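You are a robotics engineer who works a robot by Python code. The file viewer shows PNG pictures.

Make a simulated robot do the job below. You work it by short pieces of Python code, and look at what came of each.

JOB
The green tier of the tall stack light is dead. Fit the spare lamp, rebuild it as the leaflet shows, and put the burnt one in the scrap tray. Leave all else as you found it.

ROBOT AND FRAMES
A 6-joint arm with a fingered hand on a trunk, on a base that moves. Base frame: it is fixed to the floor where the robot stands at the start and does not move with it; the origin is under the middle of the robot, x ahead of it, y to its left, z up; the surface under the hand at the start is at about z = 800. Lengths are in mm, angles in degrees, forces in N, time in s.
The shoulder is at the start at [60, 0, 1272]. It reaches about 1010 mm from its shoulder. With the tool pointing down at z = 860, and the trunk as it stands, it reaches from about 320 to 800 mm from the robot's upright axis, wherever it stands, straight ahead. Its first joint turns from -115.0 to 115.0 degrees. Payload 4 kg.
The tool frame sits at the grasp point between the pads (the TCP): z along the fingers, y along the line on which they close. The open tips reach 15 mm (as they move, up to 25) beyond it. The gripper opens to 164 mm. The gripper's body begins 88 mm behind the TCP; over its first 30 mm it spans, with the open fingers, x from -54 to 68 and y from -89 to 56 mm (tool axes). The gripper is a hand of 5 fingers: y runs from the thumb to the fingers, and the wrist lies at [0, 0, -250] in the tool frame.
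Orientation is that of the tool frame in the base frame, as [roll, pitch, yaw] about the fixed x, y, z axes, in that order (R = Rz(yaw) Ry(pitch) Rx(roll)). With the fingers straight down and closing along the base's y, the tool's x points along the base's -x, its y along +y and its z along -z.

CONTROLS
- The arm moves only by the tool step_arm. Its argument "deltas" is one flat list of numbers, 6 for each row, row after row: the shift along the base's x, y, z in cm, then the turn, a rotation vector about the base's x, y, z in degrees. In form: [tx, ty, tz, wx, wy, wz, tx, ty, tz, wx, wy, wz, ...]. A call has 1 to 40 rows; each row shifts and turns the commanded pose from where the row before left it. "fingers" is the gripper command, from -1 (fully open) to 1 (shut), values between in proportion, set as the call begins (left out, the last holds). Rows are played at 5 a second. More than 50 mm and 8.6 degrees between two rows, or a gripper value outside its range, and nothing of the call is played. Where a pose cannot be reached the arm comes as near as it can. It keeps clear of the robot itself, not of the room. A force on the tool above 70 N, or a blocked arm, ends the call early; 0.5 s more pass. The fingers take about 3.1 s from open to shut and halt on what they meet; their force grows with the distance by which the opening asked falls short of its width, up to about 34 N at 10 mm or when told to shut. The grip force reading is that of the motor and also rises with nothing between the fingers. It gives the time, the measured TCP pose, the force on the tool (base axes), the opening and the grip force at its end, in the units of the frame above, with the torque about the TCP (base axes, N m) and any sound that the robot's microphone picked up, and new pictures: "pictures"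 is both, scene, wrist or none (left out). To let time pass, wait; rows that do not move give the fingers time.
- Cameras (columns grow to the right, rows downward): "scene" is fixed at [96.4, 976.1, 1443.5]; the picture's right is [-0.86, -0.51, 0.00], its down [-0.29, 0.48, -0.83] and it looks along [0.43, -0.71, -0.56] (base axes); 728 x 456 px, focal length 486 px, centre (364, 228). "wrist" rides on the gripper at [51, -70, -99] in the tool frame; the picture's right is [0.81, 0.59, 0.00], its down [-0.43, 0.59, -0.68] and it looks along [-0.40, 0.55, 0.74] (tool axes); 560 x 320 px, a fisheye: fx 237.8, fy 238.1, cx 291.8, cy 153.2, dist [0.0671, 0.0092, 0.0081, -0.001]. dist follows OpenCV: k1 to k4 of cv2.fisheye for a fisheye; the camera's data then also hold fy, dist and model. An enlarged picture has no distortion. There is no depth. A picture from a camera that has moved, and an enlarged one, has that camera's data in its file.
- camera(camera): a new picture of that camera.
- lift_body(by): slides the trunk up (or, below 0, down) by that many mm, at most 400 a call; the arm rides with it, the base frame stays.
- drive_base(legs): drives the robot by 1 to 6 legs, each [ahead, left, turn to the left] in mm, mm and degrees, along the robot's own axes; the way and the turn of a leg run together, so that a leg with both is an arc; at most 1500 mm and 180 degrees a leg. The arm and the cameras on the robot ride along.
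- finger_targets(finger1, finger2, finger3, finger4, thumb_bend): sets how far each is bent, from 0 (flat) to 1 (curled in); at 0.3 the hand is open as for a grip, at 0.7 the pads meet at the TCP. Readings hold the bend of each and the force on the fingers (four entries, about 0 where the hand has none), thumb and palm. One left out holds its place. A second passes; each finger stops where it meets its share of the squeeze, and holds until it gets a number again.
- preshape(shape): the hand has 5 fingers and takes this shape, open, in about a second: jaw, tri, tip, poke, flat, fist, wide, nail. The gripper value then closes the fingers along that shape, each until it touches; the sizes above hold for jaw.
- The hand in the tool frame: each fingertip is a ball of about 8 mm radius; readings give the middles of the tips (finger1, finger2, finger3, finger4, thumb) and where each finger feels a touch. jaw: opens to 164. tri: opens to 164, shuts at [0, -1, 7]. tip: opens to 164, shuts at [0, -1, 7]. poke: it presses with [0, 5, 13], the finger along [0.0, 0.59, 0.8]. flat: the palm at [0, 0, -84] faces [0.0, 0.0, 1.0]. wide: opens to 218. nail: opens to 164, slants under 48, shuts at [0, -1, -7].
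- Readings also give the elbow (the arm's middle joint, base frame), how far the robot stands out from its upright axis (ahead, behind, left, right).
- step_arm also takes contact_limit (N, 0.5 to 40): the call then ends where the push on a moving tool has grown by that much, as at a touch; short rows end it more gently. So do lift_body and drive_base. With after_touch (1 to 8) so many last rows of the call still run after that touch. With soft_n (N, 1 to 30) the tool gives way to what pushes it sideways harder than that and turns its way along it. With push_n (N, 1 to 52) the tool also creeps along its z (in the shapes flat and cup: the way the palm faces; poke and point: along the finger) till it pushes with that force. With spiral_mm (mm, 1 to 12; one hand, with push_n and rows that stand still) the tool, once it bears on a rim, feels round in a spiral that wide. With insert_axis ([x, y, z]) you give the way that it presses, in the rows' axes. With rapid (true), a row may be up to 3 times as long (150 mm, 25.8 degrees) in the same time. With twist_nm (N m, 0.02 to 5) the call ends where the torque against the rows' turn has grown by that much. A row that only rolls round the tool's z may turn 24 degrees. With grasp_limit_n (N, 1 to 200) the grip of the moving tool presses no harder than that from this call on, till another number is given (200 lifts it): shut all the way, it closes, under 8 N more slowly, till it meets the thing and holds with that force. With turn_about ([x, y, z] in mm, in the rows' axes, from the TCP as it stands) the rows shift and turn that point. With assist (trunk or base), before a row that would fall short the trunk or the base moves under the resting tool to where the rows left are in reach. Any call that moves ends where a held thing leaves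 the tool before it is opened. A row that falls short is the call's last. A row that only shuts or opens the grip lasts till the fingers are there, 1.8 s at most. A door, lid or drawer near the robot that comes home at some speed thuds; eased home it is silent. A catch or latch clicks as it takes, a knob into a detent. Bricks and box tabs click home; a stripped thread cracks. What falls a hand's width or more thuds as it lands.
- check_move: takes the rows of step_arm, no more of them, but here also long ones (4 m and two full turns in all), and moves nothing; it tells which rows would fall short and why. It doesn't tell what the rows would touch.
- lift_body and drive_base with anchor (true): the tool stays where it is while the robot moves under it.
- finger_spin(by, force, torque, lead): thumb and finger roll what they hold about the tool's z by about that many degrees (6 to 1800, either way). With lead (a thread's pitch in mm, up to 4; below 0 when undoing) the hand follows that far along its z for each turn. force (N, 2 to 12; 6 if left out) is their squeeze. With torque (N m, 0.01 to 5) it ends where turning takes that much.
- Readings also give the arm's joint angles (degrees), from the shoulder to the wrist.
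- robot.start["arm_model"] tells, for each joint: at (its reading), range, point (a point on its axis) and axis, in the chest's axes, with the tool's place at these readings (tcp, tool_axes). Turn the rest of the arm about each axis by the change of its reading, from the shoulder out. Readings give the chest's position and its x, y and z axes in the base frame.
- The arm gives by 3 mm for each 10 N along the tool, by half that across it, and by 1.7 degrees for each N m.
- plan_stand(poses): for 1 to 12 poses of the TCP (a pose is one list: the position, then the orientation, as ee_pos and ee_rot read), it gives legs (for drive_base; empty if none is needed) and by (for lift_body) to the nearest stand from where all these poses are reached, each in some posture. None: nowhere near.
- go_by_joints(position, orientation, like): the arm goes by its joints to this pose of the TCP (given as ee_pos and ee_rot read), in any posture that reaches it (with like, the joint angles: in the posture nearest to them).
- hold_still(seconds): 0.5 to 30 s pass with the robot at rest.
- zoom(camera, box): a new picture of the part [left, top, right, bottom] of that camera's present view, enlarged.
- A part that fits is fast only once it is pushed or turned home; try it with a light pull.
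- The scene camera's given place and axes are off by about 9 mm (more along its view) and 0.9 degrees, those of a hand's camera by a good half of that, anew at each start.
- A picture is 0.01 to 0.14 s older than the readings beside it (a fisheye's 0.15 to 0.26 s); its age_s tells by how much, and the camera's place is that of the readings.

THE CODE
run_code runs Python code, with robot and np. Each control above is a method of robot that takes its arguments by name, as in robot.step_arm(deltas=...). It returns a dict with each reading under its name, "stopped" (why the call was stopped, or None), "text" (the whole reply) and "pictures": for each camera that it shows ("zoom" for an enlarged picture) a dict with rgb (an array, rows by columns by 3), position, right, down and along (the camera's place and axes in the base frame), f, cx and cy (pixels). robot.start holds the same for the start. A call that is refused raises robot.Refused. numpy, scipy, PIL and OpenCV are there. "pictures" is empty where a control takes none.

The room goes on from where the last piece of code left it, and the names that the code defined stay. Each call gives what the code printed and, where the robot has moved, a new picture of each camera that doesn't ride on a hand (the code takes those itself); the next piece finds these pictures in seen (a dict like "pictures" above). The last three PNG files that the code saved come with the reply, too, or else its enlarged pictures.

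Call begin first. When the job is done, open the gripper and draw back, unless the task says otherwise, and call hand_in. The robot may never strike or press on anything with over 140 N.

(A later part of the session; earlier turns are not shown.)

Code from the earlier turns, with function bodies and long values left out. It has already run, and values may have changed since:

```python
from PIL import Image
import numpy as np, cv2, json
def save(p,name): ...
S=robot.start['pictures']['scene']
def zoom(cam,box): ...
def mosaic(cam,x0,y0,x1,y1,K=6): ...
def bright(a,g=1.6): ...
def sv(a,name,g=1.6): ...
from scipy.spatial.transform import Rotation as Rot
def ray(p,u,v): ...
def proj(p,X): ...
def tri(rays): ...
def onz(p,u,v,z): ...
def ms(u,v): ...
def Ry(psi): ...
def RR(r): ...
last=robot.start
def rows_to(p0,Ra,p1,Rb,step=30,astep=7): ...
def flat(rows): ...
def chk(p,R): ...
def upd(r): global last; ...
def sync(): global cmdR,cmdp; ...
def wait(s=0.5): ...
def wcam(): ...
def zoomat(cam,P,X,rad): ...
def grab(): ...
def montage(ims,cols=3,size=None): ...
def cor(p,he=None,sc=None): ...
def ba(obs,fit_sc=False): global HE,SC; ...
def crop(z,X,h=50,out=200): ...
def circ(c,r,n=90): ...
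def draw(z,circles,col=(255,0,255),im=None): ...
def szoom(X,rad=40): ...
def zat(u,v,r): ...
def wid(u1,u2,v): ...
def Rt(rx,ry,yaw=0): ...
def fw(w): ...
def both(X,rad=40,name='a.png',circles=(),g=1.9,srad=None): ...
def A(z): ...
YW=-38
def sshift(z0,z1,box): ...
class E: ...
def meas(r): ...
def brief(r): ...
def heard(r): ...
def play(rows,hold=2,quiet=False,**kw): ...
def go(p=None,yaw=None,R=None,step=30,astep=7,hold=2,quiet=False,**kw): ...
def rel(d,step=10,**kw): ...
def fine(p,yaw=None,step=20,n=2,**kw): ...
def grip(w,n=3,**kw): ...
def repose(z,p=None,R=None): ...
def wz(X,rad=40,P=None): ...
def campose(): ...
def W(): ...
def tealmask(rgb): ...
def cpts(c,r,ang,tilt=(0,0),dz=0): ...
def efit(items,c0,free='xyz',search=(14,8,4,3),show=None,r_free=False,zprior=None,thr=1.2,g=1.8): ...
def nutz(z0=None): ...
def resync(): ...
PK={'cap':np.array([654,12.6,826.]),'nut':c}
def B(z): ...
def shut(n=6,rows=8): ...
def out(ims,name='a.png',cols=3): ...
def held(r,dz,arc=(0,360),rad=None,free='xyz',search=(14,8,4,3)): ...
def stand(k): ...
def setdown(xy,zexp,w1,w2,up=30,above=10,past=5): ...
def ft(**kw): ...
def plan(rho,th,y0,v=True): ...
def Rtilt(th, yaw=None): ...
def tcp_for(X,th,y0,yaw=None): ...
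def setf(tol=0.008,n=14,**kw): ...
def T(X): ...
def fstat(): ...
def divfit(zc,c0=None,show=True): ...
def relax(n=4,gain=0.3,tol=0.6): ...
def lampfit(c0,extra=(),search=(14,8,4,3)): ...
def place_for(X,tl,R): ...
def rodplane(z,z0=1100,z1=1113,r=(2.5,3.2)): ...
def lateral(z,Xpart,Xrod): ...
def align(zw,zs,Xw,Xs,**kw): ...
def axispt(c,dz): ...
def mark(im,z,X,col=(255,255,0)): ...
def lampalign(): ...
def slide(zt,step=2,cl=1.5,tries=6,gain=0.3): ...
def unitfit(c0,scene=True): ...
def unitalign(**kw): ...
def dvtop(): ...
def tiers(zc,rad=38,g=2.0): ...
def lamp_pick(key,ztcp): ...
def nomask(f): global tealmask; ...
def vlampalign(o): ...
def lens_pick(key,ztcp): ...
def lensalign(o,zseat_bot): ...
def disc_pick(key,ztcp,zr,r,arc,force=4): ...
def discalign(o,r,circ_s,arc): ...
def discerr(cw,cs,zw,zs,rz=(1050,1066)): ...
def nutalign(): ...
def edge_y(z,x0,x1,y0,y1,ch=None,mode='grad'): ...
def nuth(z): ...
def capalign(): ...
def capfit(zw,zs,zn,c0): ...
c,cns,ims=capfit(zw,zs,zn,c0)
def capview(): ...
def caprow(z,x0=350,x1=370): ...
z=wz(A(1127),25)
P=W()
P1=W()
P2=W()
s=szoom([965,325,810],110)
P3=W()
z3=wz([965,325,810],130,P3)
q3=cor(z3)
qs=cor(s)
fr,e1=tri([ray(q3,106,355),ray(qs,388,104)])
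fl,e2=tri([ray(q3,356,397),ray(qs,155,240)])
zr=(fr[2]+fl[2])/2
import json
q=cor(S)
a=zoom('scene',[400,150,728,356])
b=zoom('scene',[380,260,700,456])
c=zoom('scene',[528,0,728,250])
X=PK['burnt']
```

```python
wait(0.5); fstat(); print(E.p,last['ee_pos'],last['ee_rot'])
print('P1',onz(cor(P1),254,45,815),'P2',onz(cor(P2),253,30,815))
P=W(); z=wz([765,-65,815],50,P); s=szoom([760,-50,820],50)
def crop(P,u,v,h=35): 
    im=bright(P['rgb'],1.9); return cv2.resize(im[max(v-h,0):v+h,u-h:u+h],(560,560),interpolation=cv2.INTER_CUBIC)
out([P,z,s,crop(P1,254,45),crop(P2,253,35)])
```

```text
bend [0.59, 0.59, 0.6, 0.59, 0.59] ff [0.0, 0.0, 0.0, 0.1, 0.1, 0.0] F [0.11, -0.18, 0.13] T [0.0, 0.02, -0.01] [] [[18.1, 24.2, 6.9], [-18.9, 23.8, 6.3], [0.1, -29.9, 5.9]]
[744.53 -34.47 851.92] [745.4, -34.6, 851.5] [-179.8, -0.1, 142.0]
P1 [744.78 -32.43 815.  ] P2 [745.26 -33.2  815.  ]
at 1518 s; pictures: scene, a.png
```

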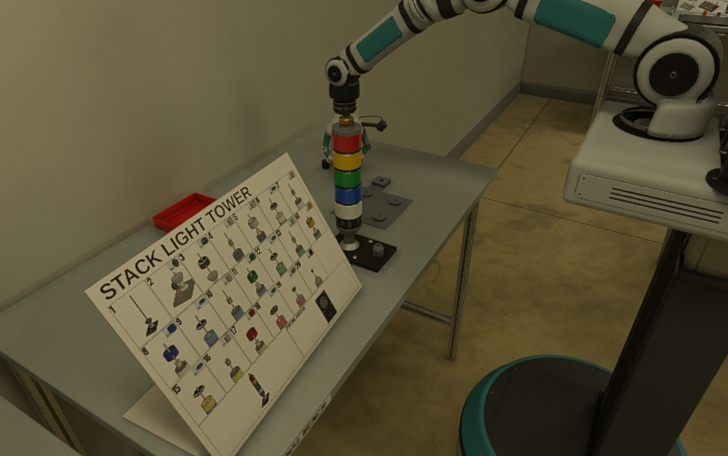

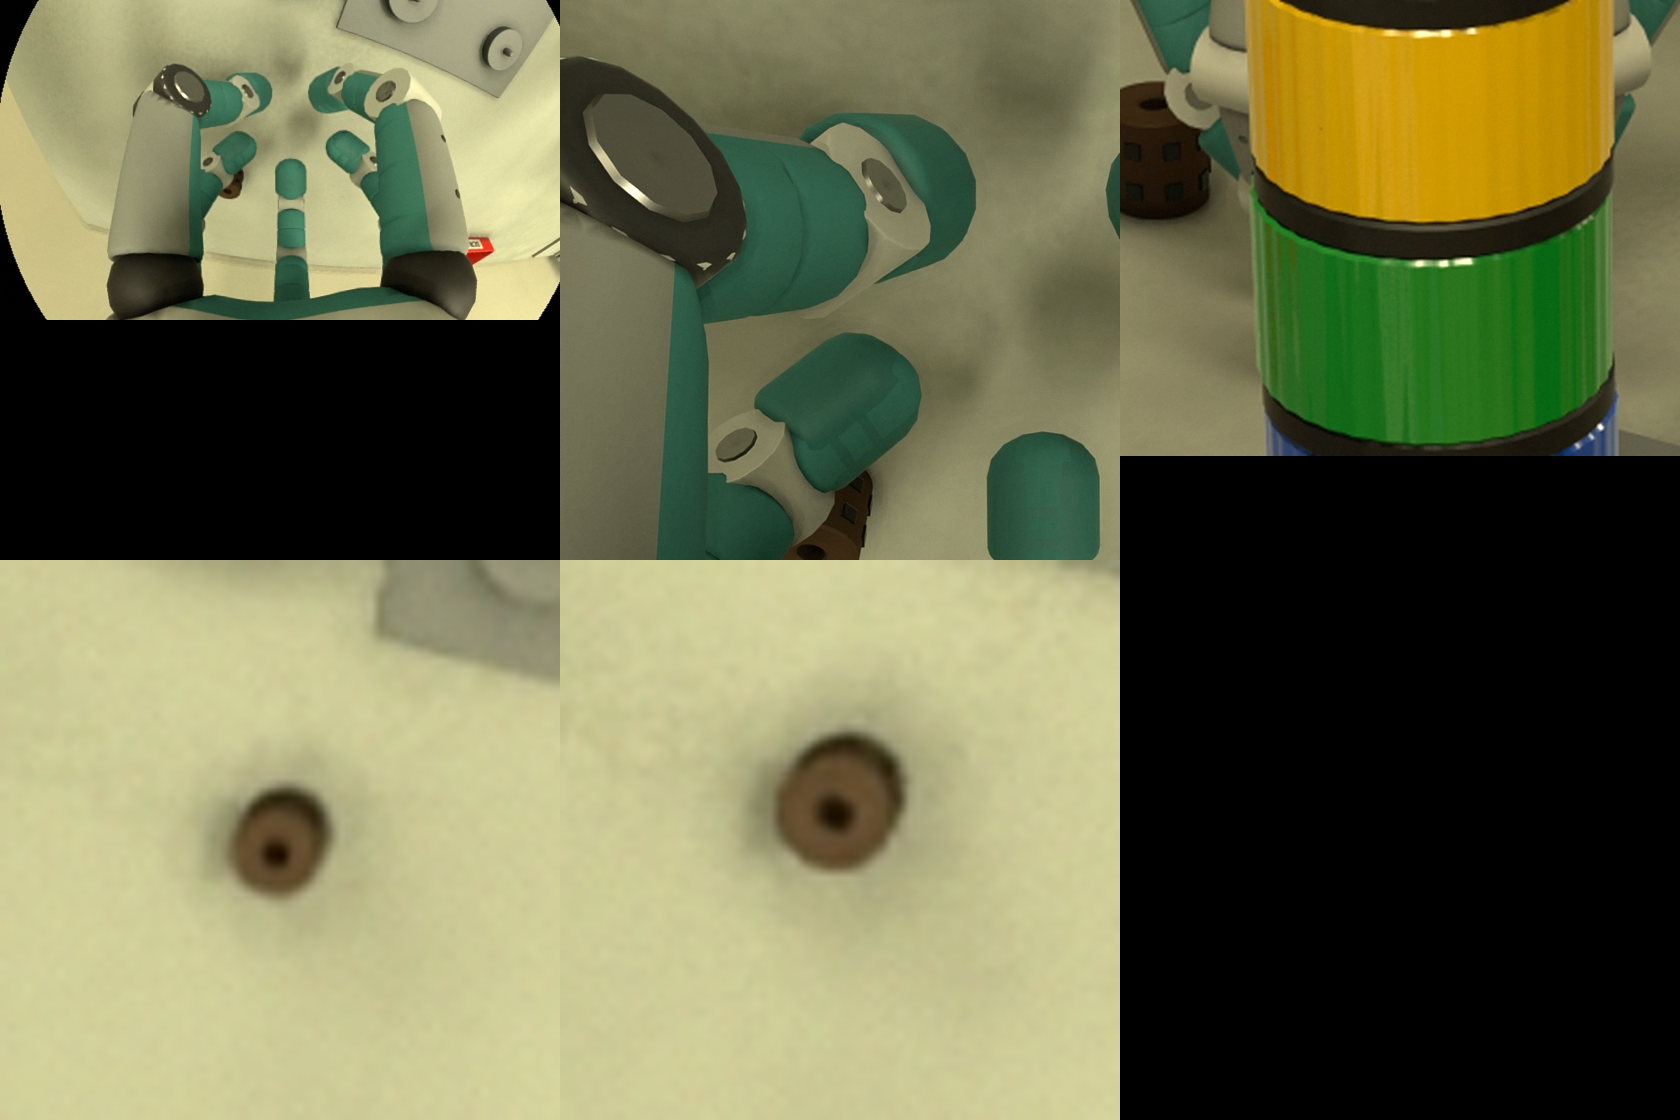

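```python
print('P3 check'); 
u=proj(cor(P3),[745,-33,815]); print(u)
r=go([E.p[0],E.p[1],930],YW,step=10,hold=3)
P4=W(); 
s=szoom([810,-60,815],70)
cu=np.clip(u.round().astype(int),[36,0],[520,280])
z=wz([830,-70,815],50,P4)
out([P3,crop(P3,*cu),P4,z,s])
```

```text
P3 check
[231.18  32.08]
t 1519.9 est [744.7 -34.6 930.1] read [745.3, -35.5, 930.9] [-179.8, -0.1, 142.0] F [-0.07, -0.25, 0.2] w 44.8 ff [0.0, 0.0, 0.1, 0.0, 0.0, 0.0] stop
at 1520 s; pictures: scene, a.png
```

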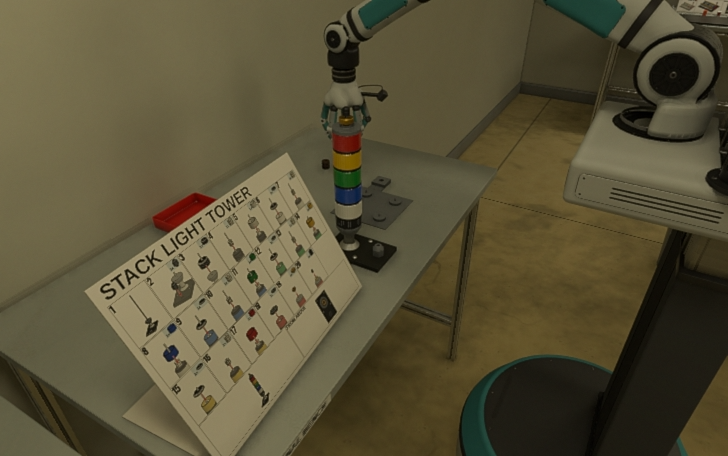

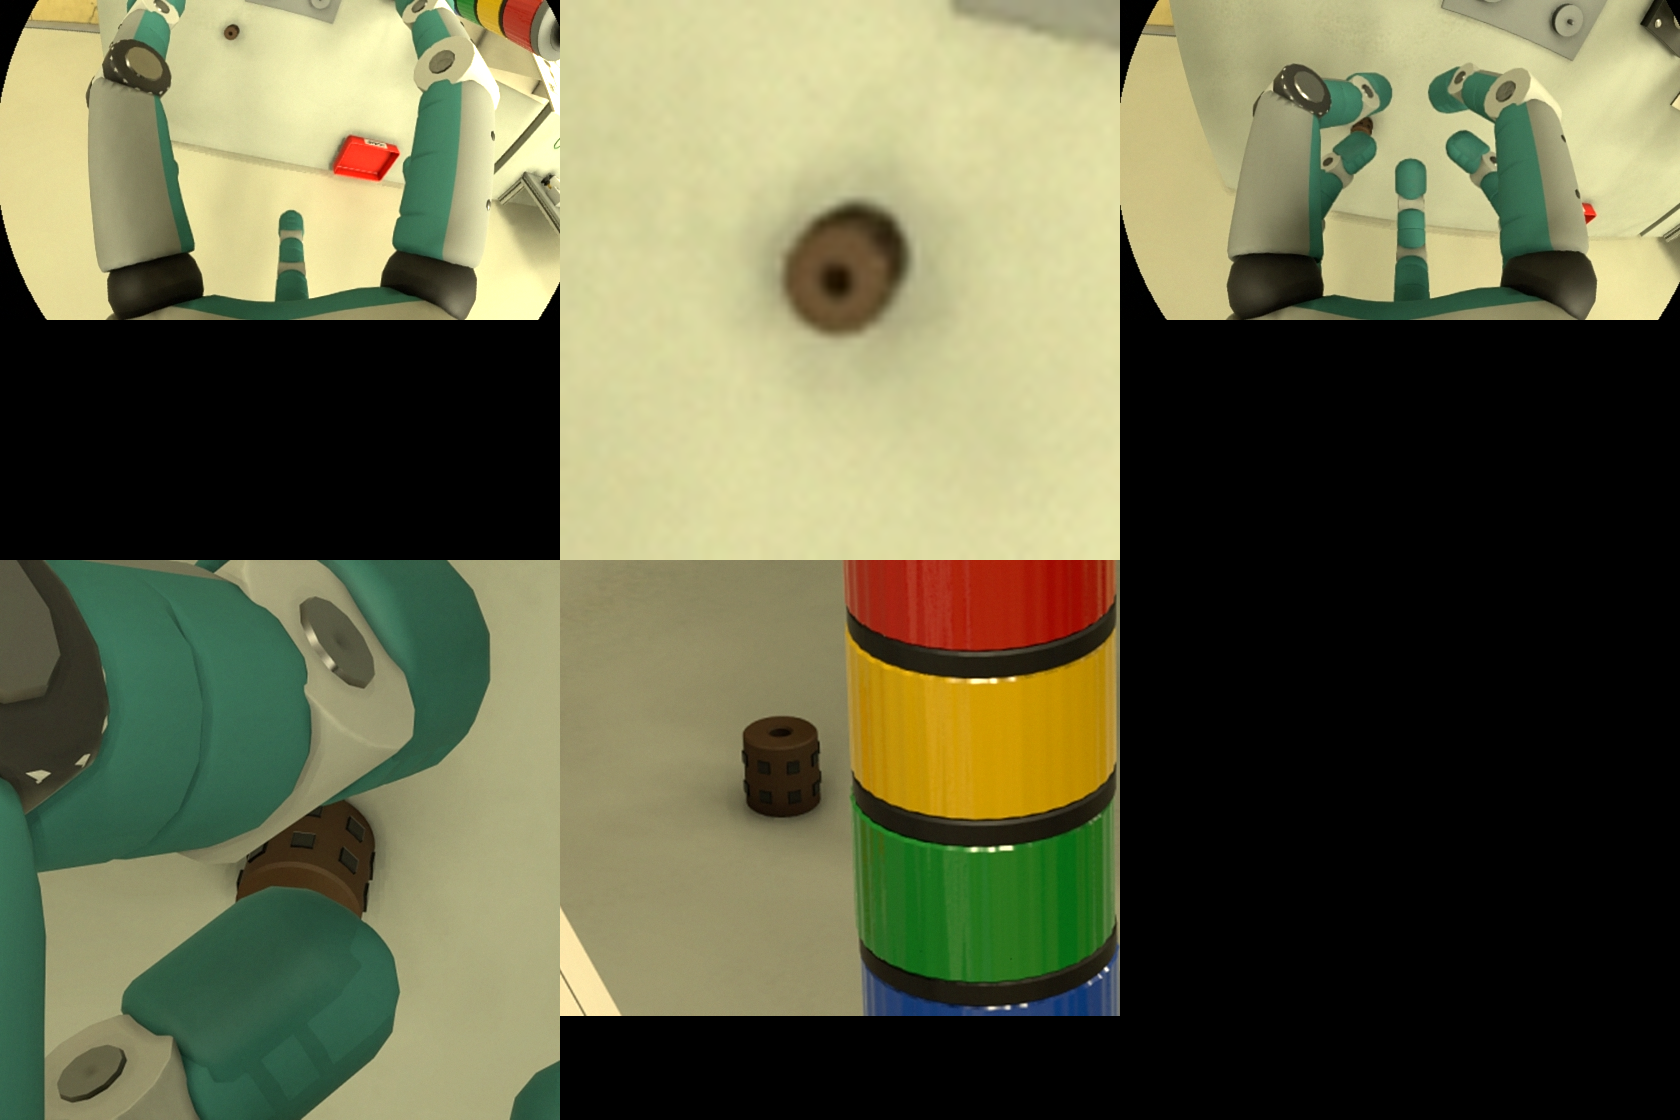

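```python
print(onz(cor(s),780-560+84,732-560,823.5))
print([onz(cor(S),u,455,0).round() for u in (260,320,380,440)])
go([520,-60,1010],YW,step=30,hold=3)
r=upd(robot.drive_base(legs=[[130,0,0]])); print(r['text']); resync(); print(E.p)
```

```text
[837.47 -68.42 823.5 ]
[array([820., 387.,   0.]), array([657., 291.,   0.]), array([495., 195.,   0.]), array([333.,  99.,  -0.])]
t 1522.3 est [ 519.7  -60.5 1010.1] read [519.3, -61.4, 1010.2] [-179.8, 0.0, 142.0] F [-0.39, 0.24, -0.08] w 44.8 ff [0.1, 0.0, 0.0, 0.0, 0.0, 0.1] stop 
time: 1524.1
ee_pos: [650.5, -61.2, 1009.9]
ee_rot: [-179.8, -0.1, 142.0]
wrist_force: [-0.9, -0.2, -0.1]
torque: [0.01, 0.03, -0.01]
gripper_width: 44.8
finger_force: 0.1
shape: jaw
bend: [0.59, 0.59, 0.6, 0.59, 0.59]
finger forces: [0.0, 0.0, 0.0, 0.1, 0.0, 0.1]
fingertips: [[28.3, -9.0, 6.4], [17.2, 24.0, 6.9], [-18.9, 23.8, 6.3], [-29.1, -9.4, 7.4], [0.1, -29.9, 5.9]]
joint angles: [7.7, 20.4, 0.0, 116.7, 0.0, 42.9, -59.7]
elbow: [347.5, -21.7, 1531.0]
trunk travel left (down, up): [-741.0, 249.0]
robot x, y, heading: [126.8, 4.0, -0.2]
stands out: [592.0, 324.0, 308.0, 308.0]
chest position: [132.7, 2.1, 1213.1]
chest axes: [[1.0, 0.0, -0.0016], [0.0, 1.0, -0.0006], [0.0016, 0.0006, 1.0]]
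[ 651.09  -61.61 1009.38]
at 1524 s; pictures: scene
```

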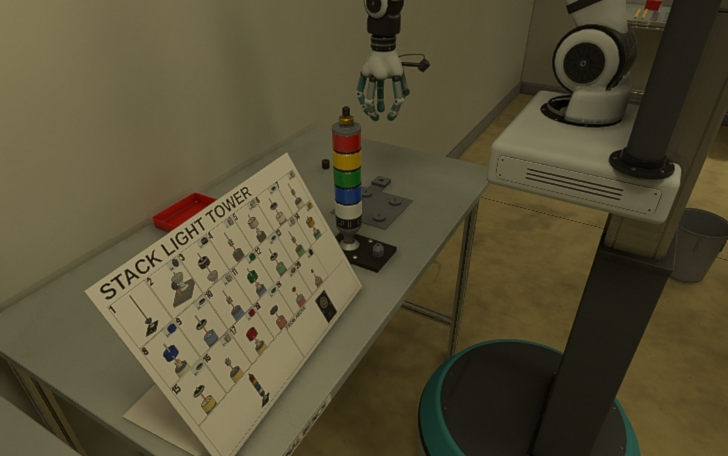

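```python
r=upd(robot.drive_base(legs=[[130,0,0]])); print(r['stopped'],r['ee_pos'],r['robot x, y, heading'],r['chest position']); heard(r); wait(0.5); resync(); print(E.p)
for tgt,yw in(([837,-68,823],YW),([953,325,825],-18),([953,325,960],-18)):
    print(robot.check_move(deltas=flat(rows_to(E.p,E.R,np.array(tgt,float),Ry(yw),45,7)))['text'][:400])
```

```text
None [776.2, -60.3, 1010.3] [259.3, -0.8, 0.1] [258.7, 1.7, 1213.3]
[ 779.05  -60.82 1010.04]
every row is in reach
fingertips at the last pose, as now bent (base frame): [[809.0, -58.0, 816.0], [838.0, -38.0, 816.0], [866.0, -60.0, 817.0], [854.0, -93.0, 816.0], [818.0, -91.0, 817.0]]
every row is in reach
fingertips at the last pose, as now bent (base frame): [[923.0, 325.0, 818.0], [944.0, 353.0, 818.0], [977.0, 343.0, 819.0], [977.0, 308.0, 818.0], [943.0, 297.0, 819.0]]
every row is in reach
fingertips at the last pose, as now bent (base frame): [[923.0, 325.0, 953.0], [944.0, 353.0, 953.0], [977.0, 343.0, 954.0], [978.0, 308.0, 953.0], [944.0, 297.0, 954.0]]
at 1526 s; pictures: scene
```

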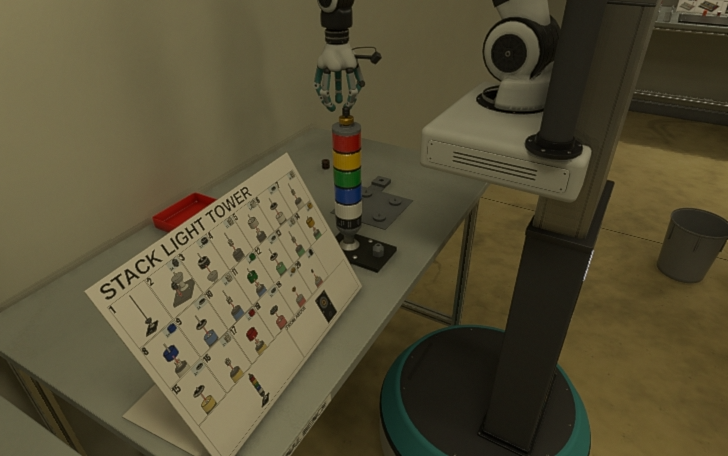

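```python
PK['burnt']=np.array([837.5,-68.4,823.5]); X=PK['burnt']
go([X[0],X[1],900],YW,step=20,hold=3,quiet=True); Pa=W()
go([X[0],X[1],855],YW,step=8,hold=3)
P=W(); z=wz([X[0],X[1],818],30,P)
try:
    c=efit([(z,[(0,11.5,0,360)])],[X[0],X[1],823.3],'xy',search=(30,14,8,4,3)); print('lamp at',c,efit.info); ims=efit.ims
except Exception as e: print(e); ims=[z]
out([Pa,P]+ims)
```

```text
t 1530.3 est [837.5 -68.5 855.1] read [837.5, -68.9, 855.5] [-179.8, -0.1, 142.0] F [0.22, 0.27, 0.05] w 44.8 ff [0.0, 0.0, 0.0, 0.0, 0.1, 0.1] stop 
lamp at [836.33 -66.68 823.3 ] (109, 115)
at 1530 s; pictures: scene, a.png
```

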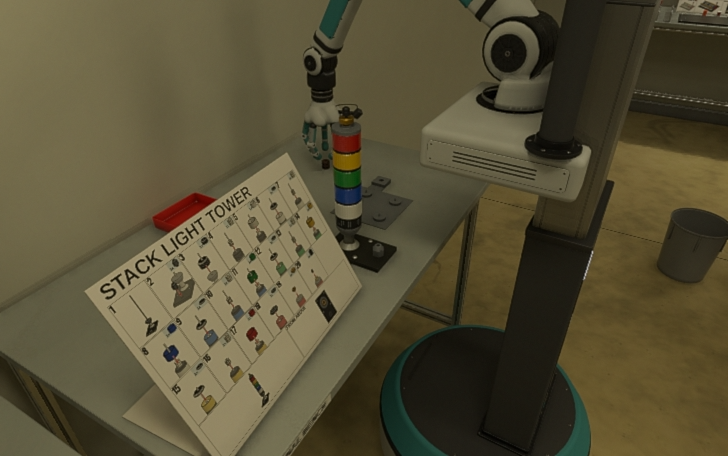

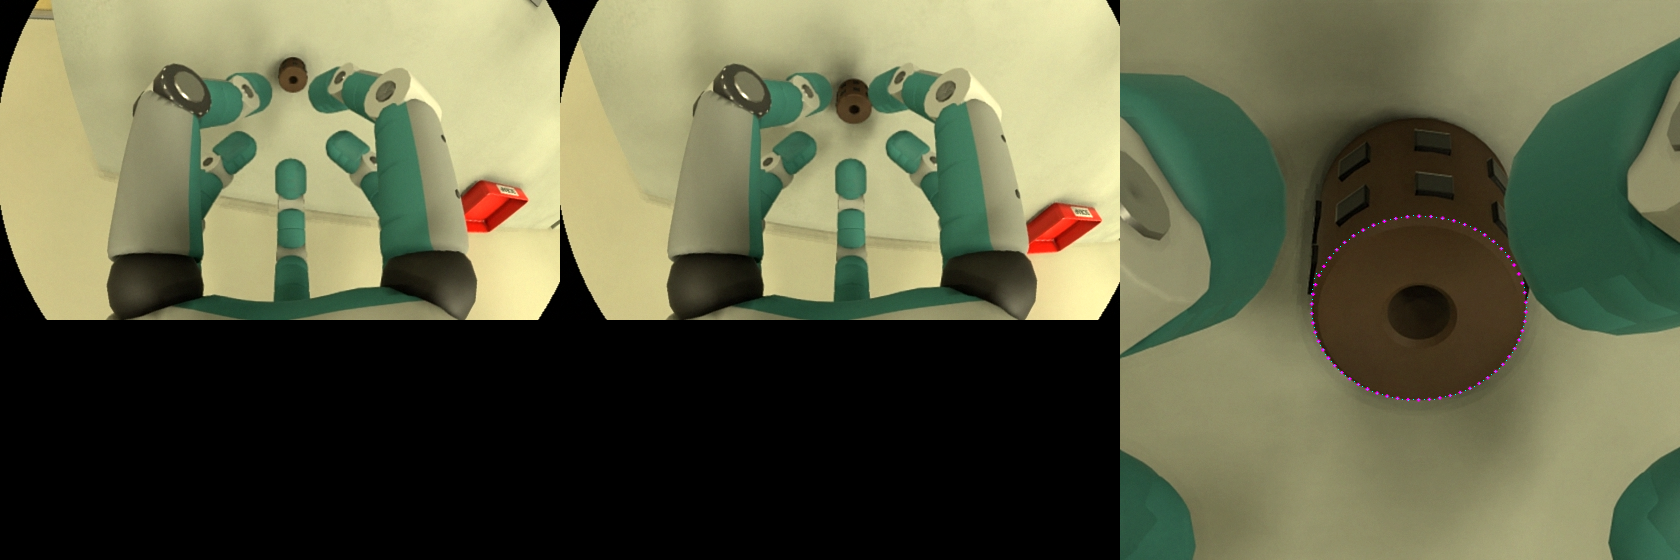

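```python
ztcp=823
r=go([c[0],c[1],ztcp],YW,step=3,contact_limit=2,quiet=True); assert not r['stopped']
shut(5)
r=rel([0,0,20],step=2.5,quiet=True)
z=wz(E.p+[0,0,-8],26); cc=efit([(z,[(0,11.5,0,360),(0.7,3.8,0,360),(-22.4,11.5,-25,25)])],E.p+[0,0,823.3-ztcp],'xyzab'); print('in hand',cc[:3]-E.p,cc[3:5],efit.info)
fstat()
out(efit.ims+[szoom(E.p,50)])
```

```text
w 19.0 ff [6.0, 4.8, 4.0, 6.1, 3.9, 0.0] F [-0.13, -0.01, 0.37] ['touch: [[10.2, -2.9, 6.6], [7.3, 8.2, 6.5], [-6.9, 8.4, 5.5], [-11.1, -2.6, 6.5], [-0.4, -12.1, 7.1]]'] [[15.8, -4.3, 7.1], [9.0, 12.9, 6.8], [-9.0, 13.2, 6.4], [-16.1, -4.7, 8.8], [-0.2, -18.0, 6.5]]
in hand [ 0.6   0.04 -2.53] [-3.59  1.67] (72, 122)
bend [0.65, 0.66, 0.66, 0.65, 0.65] ff [5.9, 4.4, 4.4, 6.5, 4.0, 0.0] F [-0.32, -0.12, -0.37] T [0.01, 0.01, 0.04] ['touch: [[11.1, -2.9, 7.3], [7.2, 7.2, 6.4], [-7.1, 9.0, 5.8], [-10.9, -3.3, 7.5], [0.2, -11.8, 6.3]]'] [[10.3, 13.4, 6.6], [-10.5, 12.3, 5.6], [-0.2, -18.0, 6.5]]
at 1539 s; pictures: scene, a.png
```

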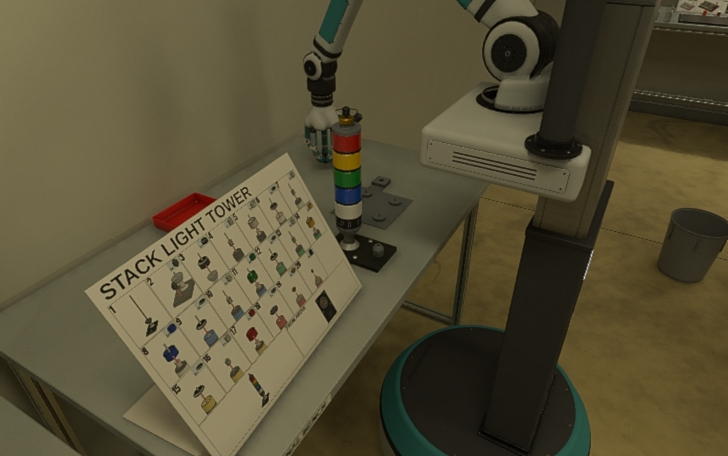

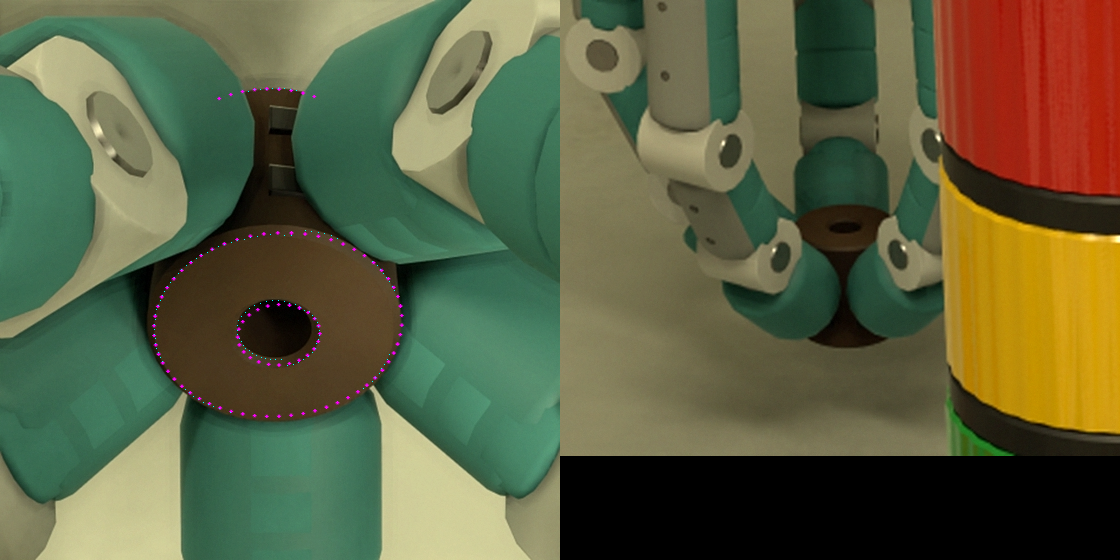

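```python
go([840,-60,960],YW,step=15,hold=0,quiet=True)
go([880,150,970],-18,step=20,hold=2)
print(last['elbow'],last['chest position'])
r=go([930,290,960],-18,step=15,hold=3,contact_limit=4)
print(last['elbow'],last['chest position'],last['stands out'])
P=W(); Pw=P
out([P,wz([960,329,815],110,P)])
```

```text
t 1543.8 est [880.2 150.5 970.3] read [880.4, 151.2, 970.8] [179.9, 0.2, 161.7] F [0.05, 0.67, -0.1] w 18.8 ff [5.7, 4.7, 3.7, 6.6, 3.9, 0.0] stop 
[564.5, 65.0, 1463.8] [261.4, 2.4, 1213.6]
t 1550.6 est [930.2 290.1 959.8] read [930.6, 290.4, 959.4] [180.0, 0.0, 162.2] F [-0.01, -0.01, 0.37] w 19.0 ff [5.6, 5.0, 3.9, 7.4, 3.9, 0.0] stop 
[595.7, 132.6, 1389.5] [260.6, 2.2, 1213.2] [729.0, 331.0, 351.0, 308.0]
at 1551 s; pictures: scene, a.png
```

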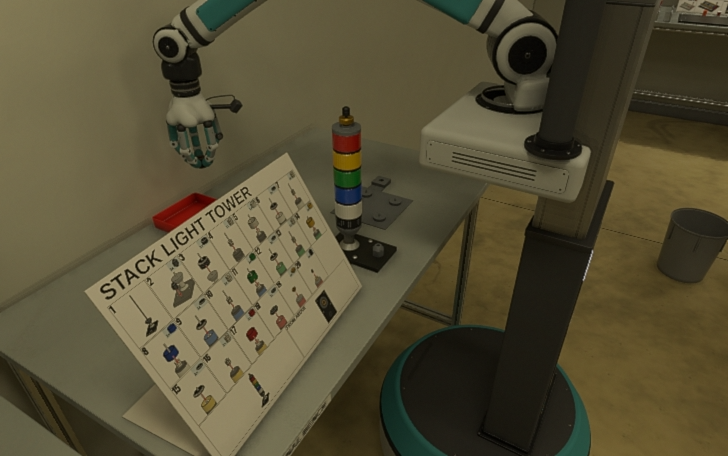

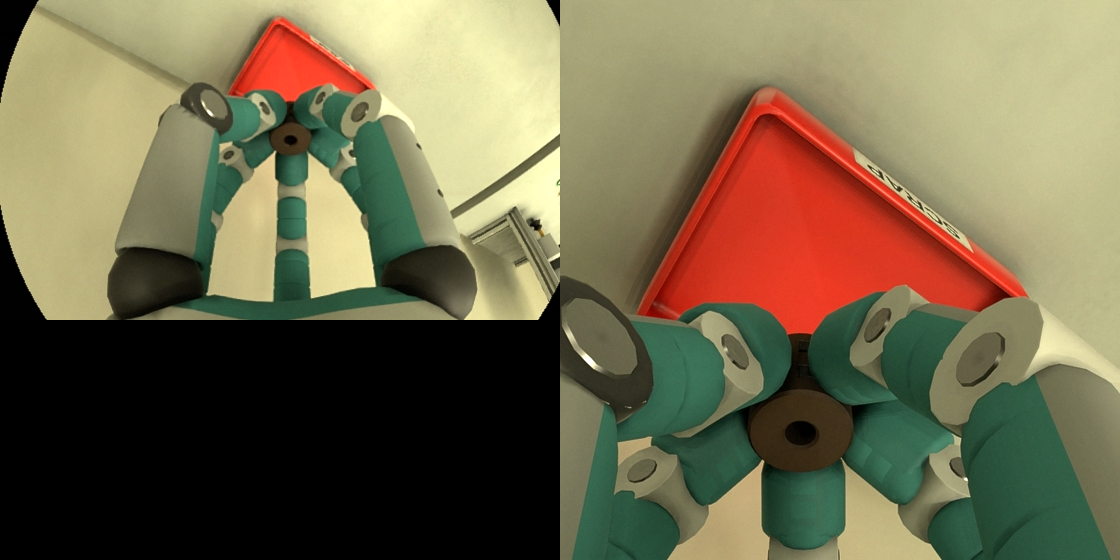

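```python
print(onz(cor(Pw),277,20,830.7), onz(cor(Pw),378,90,830.7))
r=go([958,325,900],-18,step=10,hold=3,contact_limit=3); assert not r['stopped']
print(last['elbow'],last['stands out'])
P=W()
r=go([958,325,842],-18,step=4,hold=3,contact_limit=2); assert not r['stopped']
print(last['elbow'],last['stands out'])
r=go([958,325,820],step=1,contact_limit=1.5); wait(0.5); fstat(); print(E.p,last['elbow'])
P2_=W(); out([P,P2_,szoom([958,325,840],80)])
```

```text
[907.22 258.06 830.7 ] [901.16 387.86 830.7 ]
t 1554.3 est [957.8 325.1 900.2] read [957.2, 325.4, 900.8] [180.0, 0.0, 162.2] F [-0.16, 0.07, 0.1] w 19.1 ff [5.2, 4.4, 4.3, 6.5, 4.5, 0.0] stop 
[620.3, 154.4, 1313.9] [757.0, 331.0, 385.0, 308.0]
t 1558.1 est [957.9 325.1 842. ] read [957.1, 325.8, 842.1] [-179.9, 0.1, 161.7] F [0.1, -0.15, -0.17] w 19.2 ff [5.7, 4.7, 3.8, 5.9, 4.1, 0.0] stop 
[629.8, 157.7, 1273.8] [757.0, 331.0, 386.0, 308.0]
t 1562.0 est [957.9 325.  827.7] read [958.3, 326.0, 827.7] [-179.9, 0.1, 161.7] F [-0.3, 0.5, 2.0] w 18.7 ff [6.6, 4.5, 4.2, 5.9, 4.0, 0.0] stop stopped in row 17: the force on the tool changed by as much 
bend [0.66, 0.66, 0.66, 0.65, 0.65] ff [6.5, 4.6, 4.3, 5.6, 3.9, 0.0] F [0.28, 0.37, 1.82] T [0.0, -0.01, 0.01] ['touch: [[10.6, -2.5, 7.3], [6.9, 7.6, 7.4], [-8.1, 8.1, 5.4], [-11.3, -2.9, 6.5], [-1.0, -12.3, 6.3]]'] [[9.7, 12.9, 6.6], [-9.3, 13.8, 6.0], [-0.2, -18.0, 6.5]]
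[957.95 325.05 827.7 ] [632.0, 160.0, 1267.5]
at 1562 s; pictures: scene, a.png
```

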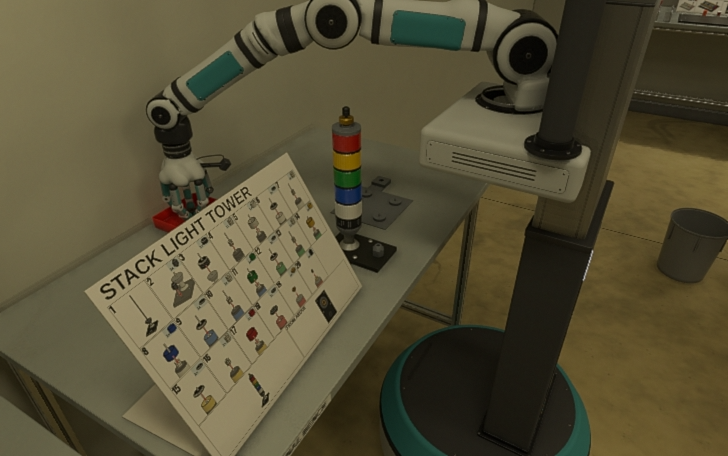

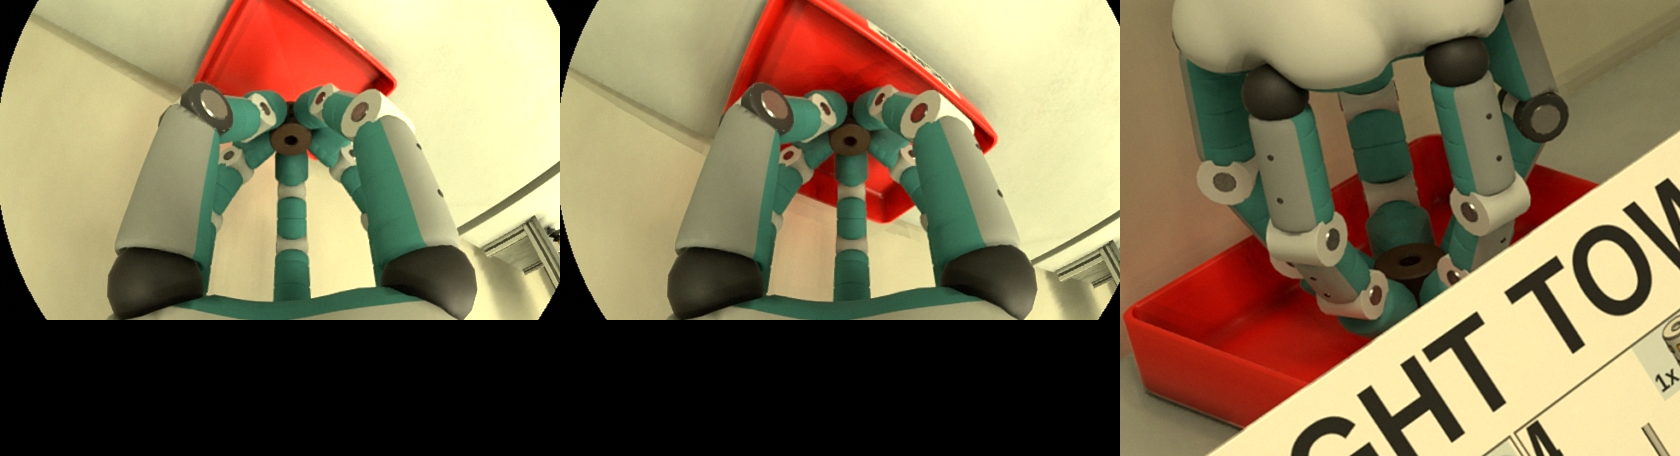

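```python
rel([0,0,0.4],quiet=True)
grip(26,3); grip(33,3); wait(0.5); fstat()
r=rel([0,0,40],step=4,contact_limit=2); 
r=go([940,310,950],-18,step=15,hold=3)
P=W(); out([P,wz([958,325,815],70,P),szoom([958,325,820],80)])
```

```text
bend [0.62, 0.62, 0.62, 0.62, 0.62] ff [0.0, 0.0, 0.0, 0.1, 0.1, 0.0] F [0.16, 0.26, -0.14] T [0.02, 0.01, -0.01] [] [[13.9, 19.3, 5.6], [-14.1, 19.8, 6.6], [0.0, -23.6, 6.2]]
t 1568.9 est [957.6 324.9 868.9] read [956.4, 325.6, 868.6] [-179.9, 0.1, 161.7] F [-0.01, 0.45, 0.12] w 32.8 ff [0.0, 0.1, 0.0, 0.1, 0.0, 0.0] stop 
t 1570.8 est [940.4 310.2 949.7] read [942.5, 311.2, 948.8] [179.9, -0.1, 162.0] F [0.0, 0.1, 0.5] w 32.8 ff [0.0, 0.1, 0.0, 0.1, 0.0, 0.1] stop
at 1571 s; pictures: scene, a.png
```

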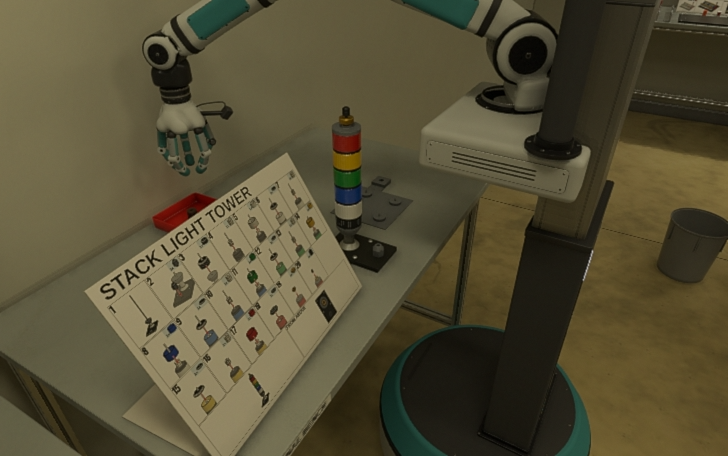

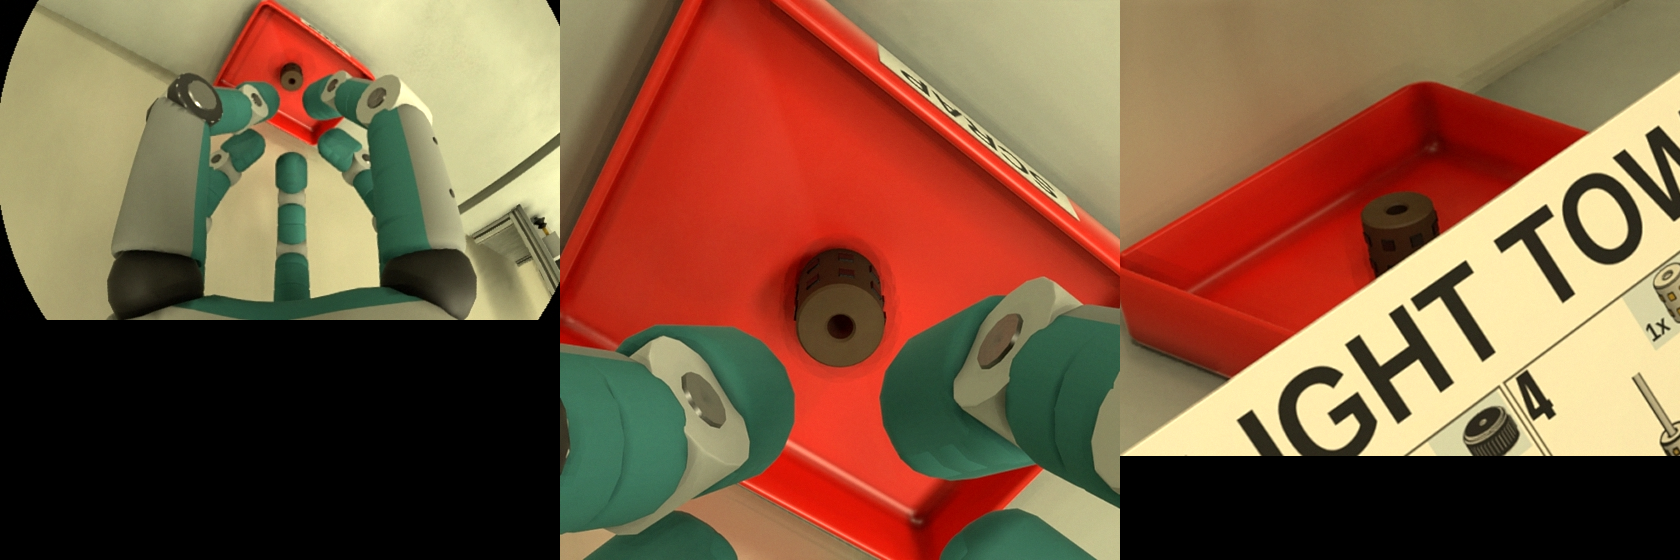

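```python
go([880,150,1000],-18,step=20,hold=0,quiet=True)
go([780,-60,1030],YW,step=25,hold=3)
r=upd(robot.drive_base(legs=[[-260,0,0]])); print(r['stopped'],r['ee_pos'],r['robot x, y, heading']); heard(r)
r=upd(robot.lift_body(by=60)); heard(r); wait(0.5); resync()
r=upd(robot.step_arm(deltas=[0]*6*12,fingers=-1,grasp_limit_n=200)); print(r['gripper_width'],r['ee_pos'])
wait(2)
P=W()
t1=tiers(990); t2=tiers(1070)
s=szoom(A(1127),22); print('cap',caprow(s))
out([P,szoom(A(975),175),szoom([958,325,820],80),t1,t2,s])
Sn=robot.camera(camera='scene')['pictures']['scene']
a=robot.start['pictures']['scene']['rgb']; b=Sn['rgb']
Image.fromarray(np.vstack([np.hstack([bright(a,1.5),bright(b,1.5)])])).save('b.png')
d=np.abs(cv2.GaussianBlur(a.astype(np.float32),(0,0),1)-cv2.GaussianBlur(b.astype(np.float32),(0,0),1)).max(2)
Image.fromarray(np.clip(d*6,0,255).astype(np.uint8)).save('c.png')
```

```text
t 1575.8 est [ 779.5  -60.7 1030. ] read [779.0, -61.5, 1030.1] [179.9, -0.2, 142.2] F [-0.22, -0.37, -0.22] w 32.8 ff [0.1, 0.0, 0.1, 0.0, 0.1, 0.0] stop 
None [520.4, -60.4, 1028.8] [-1.6, -0.4, -0.2]
164.0 [519.4, -59.9, 1089.2]
cap 1.4415616303592864
at 1586 s; pictures: scene, a.png, b.png, c.png
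```

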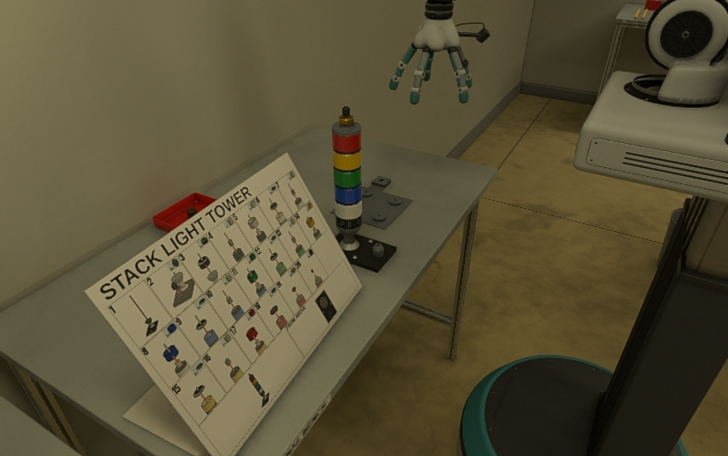

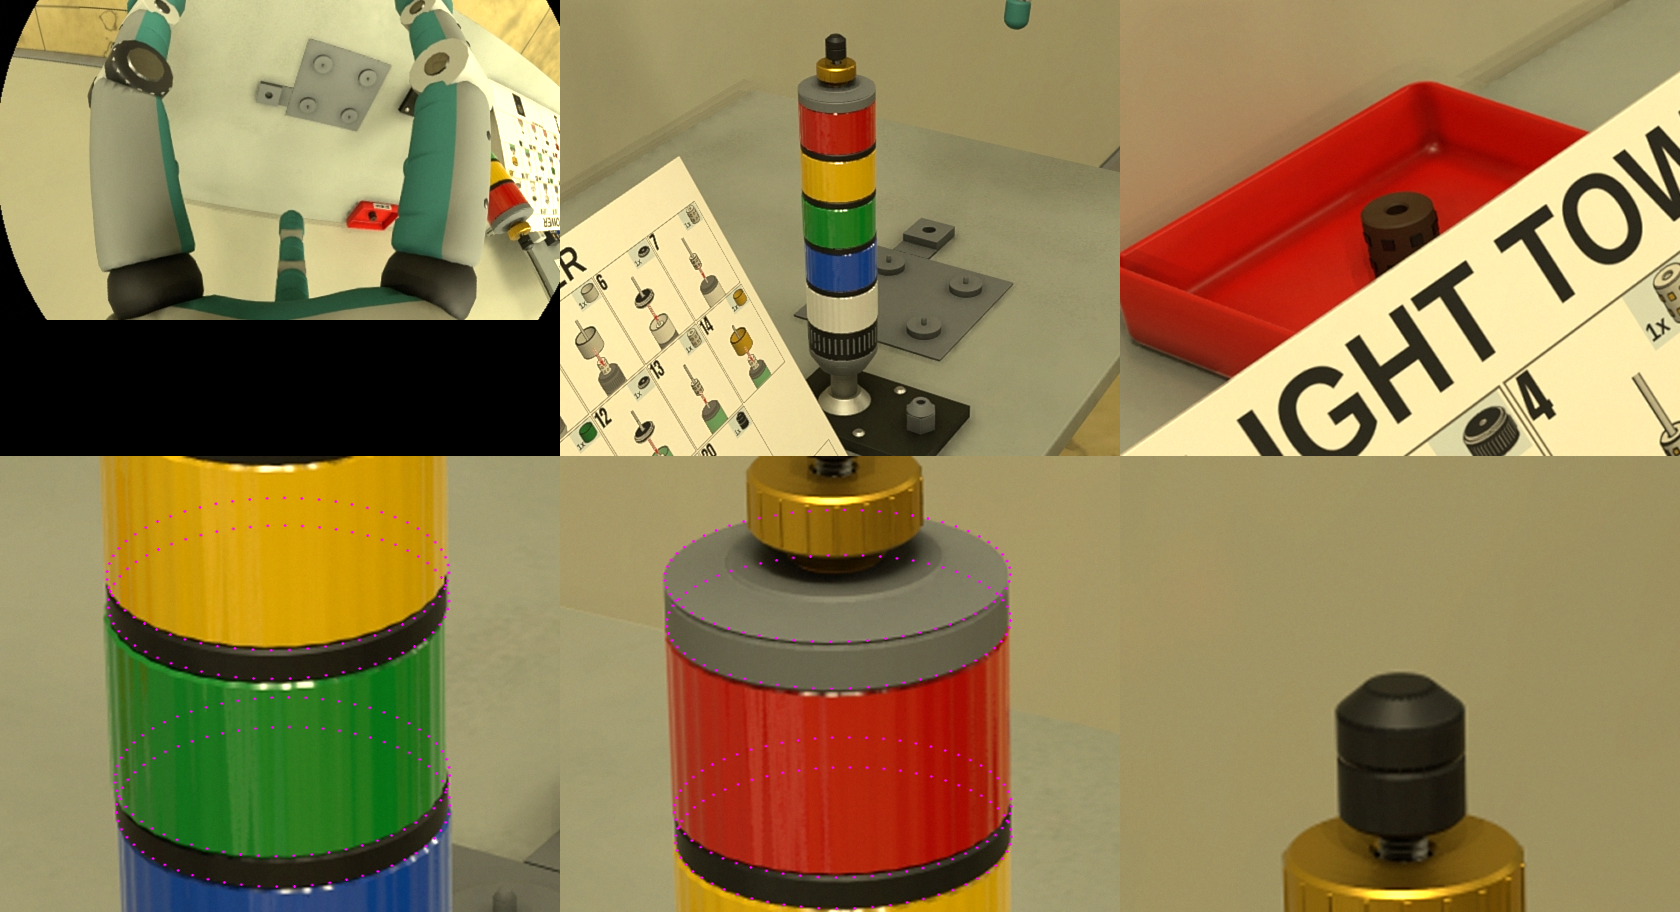

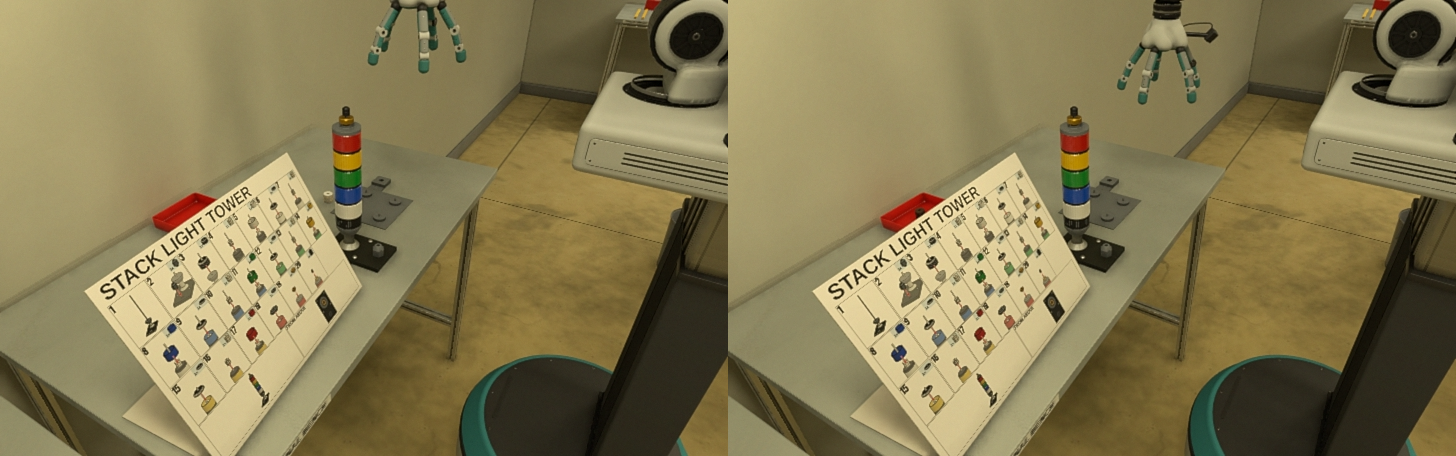

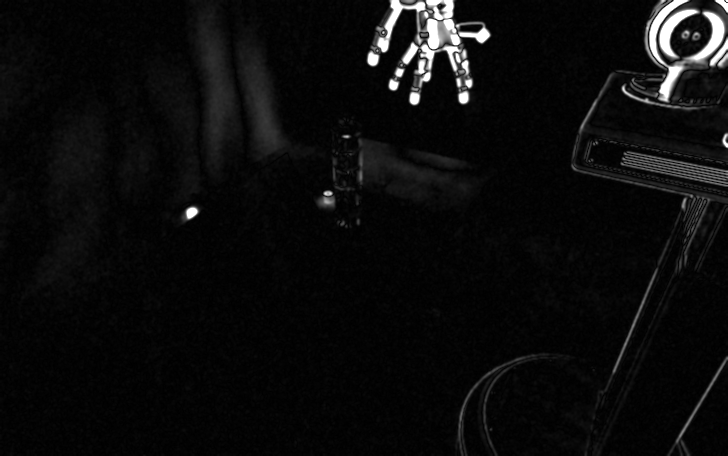

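Request:
hand_in()

```text
Handed in.
```

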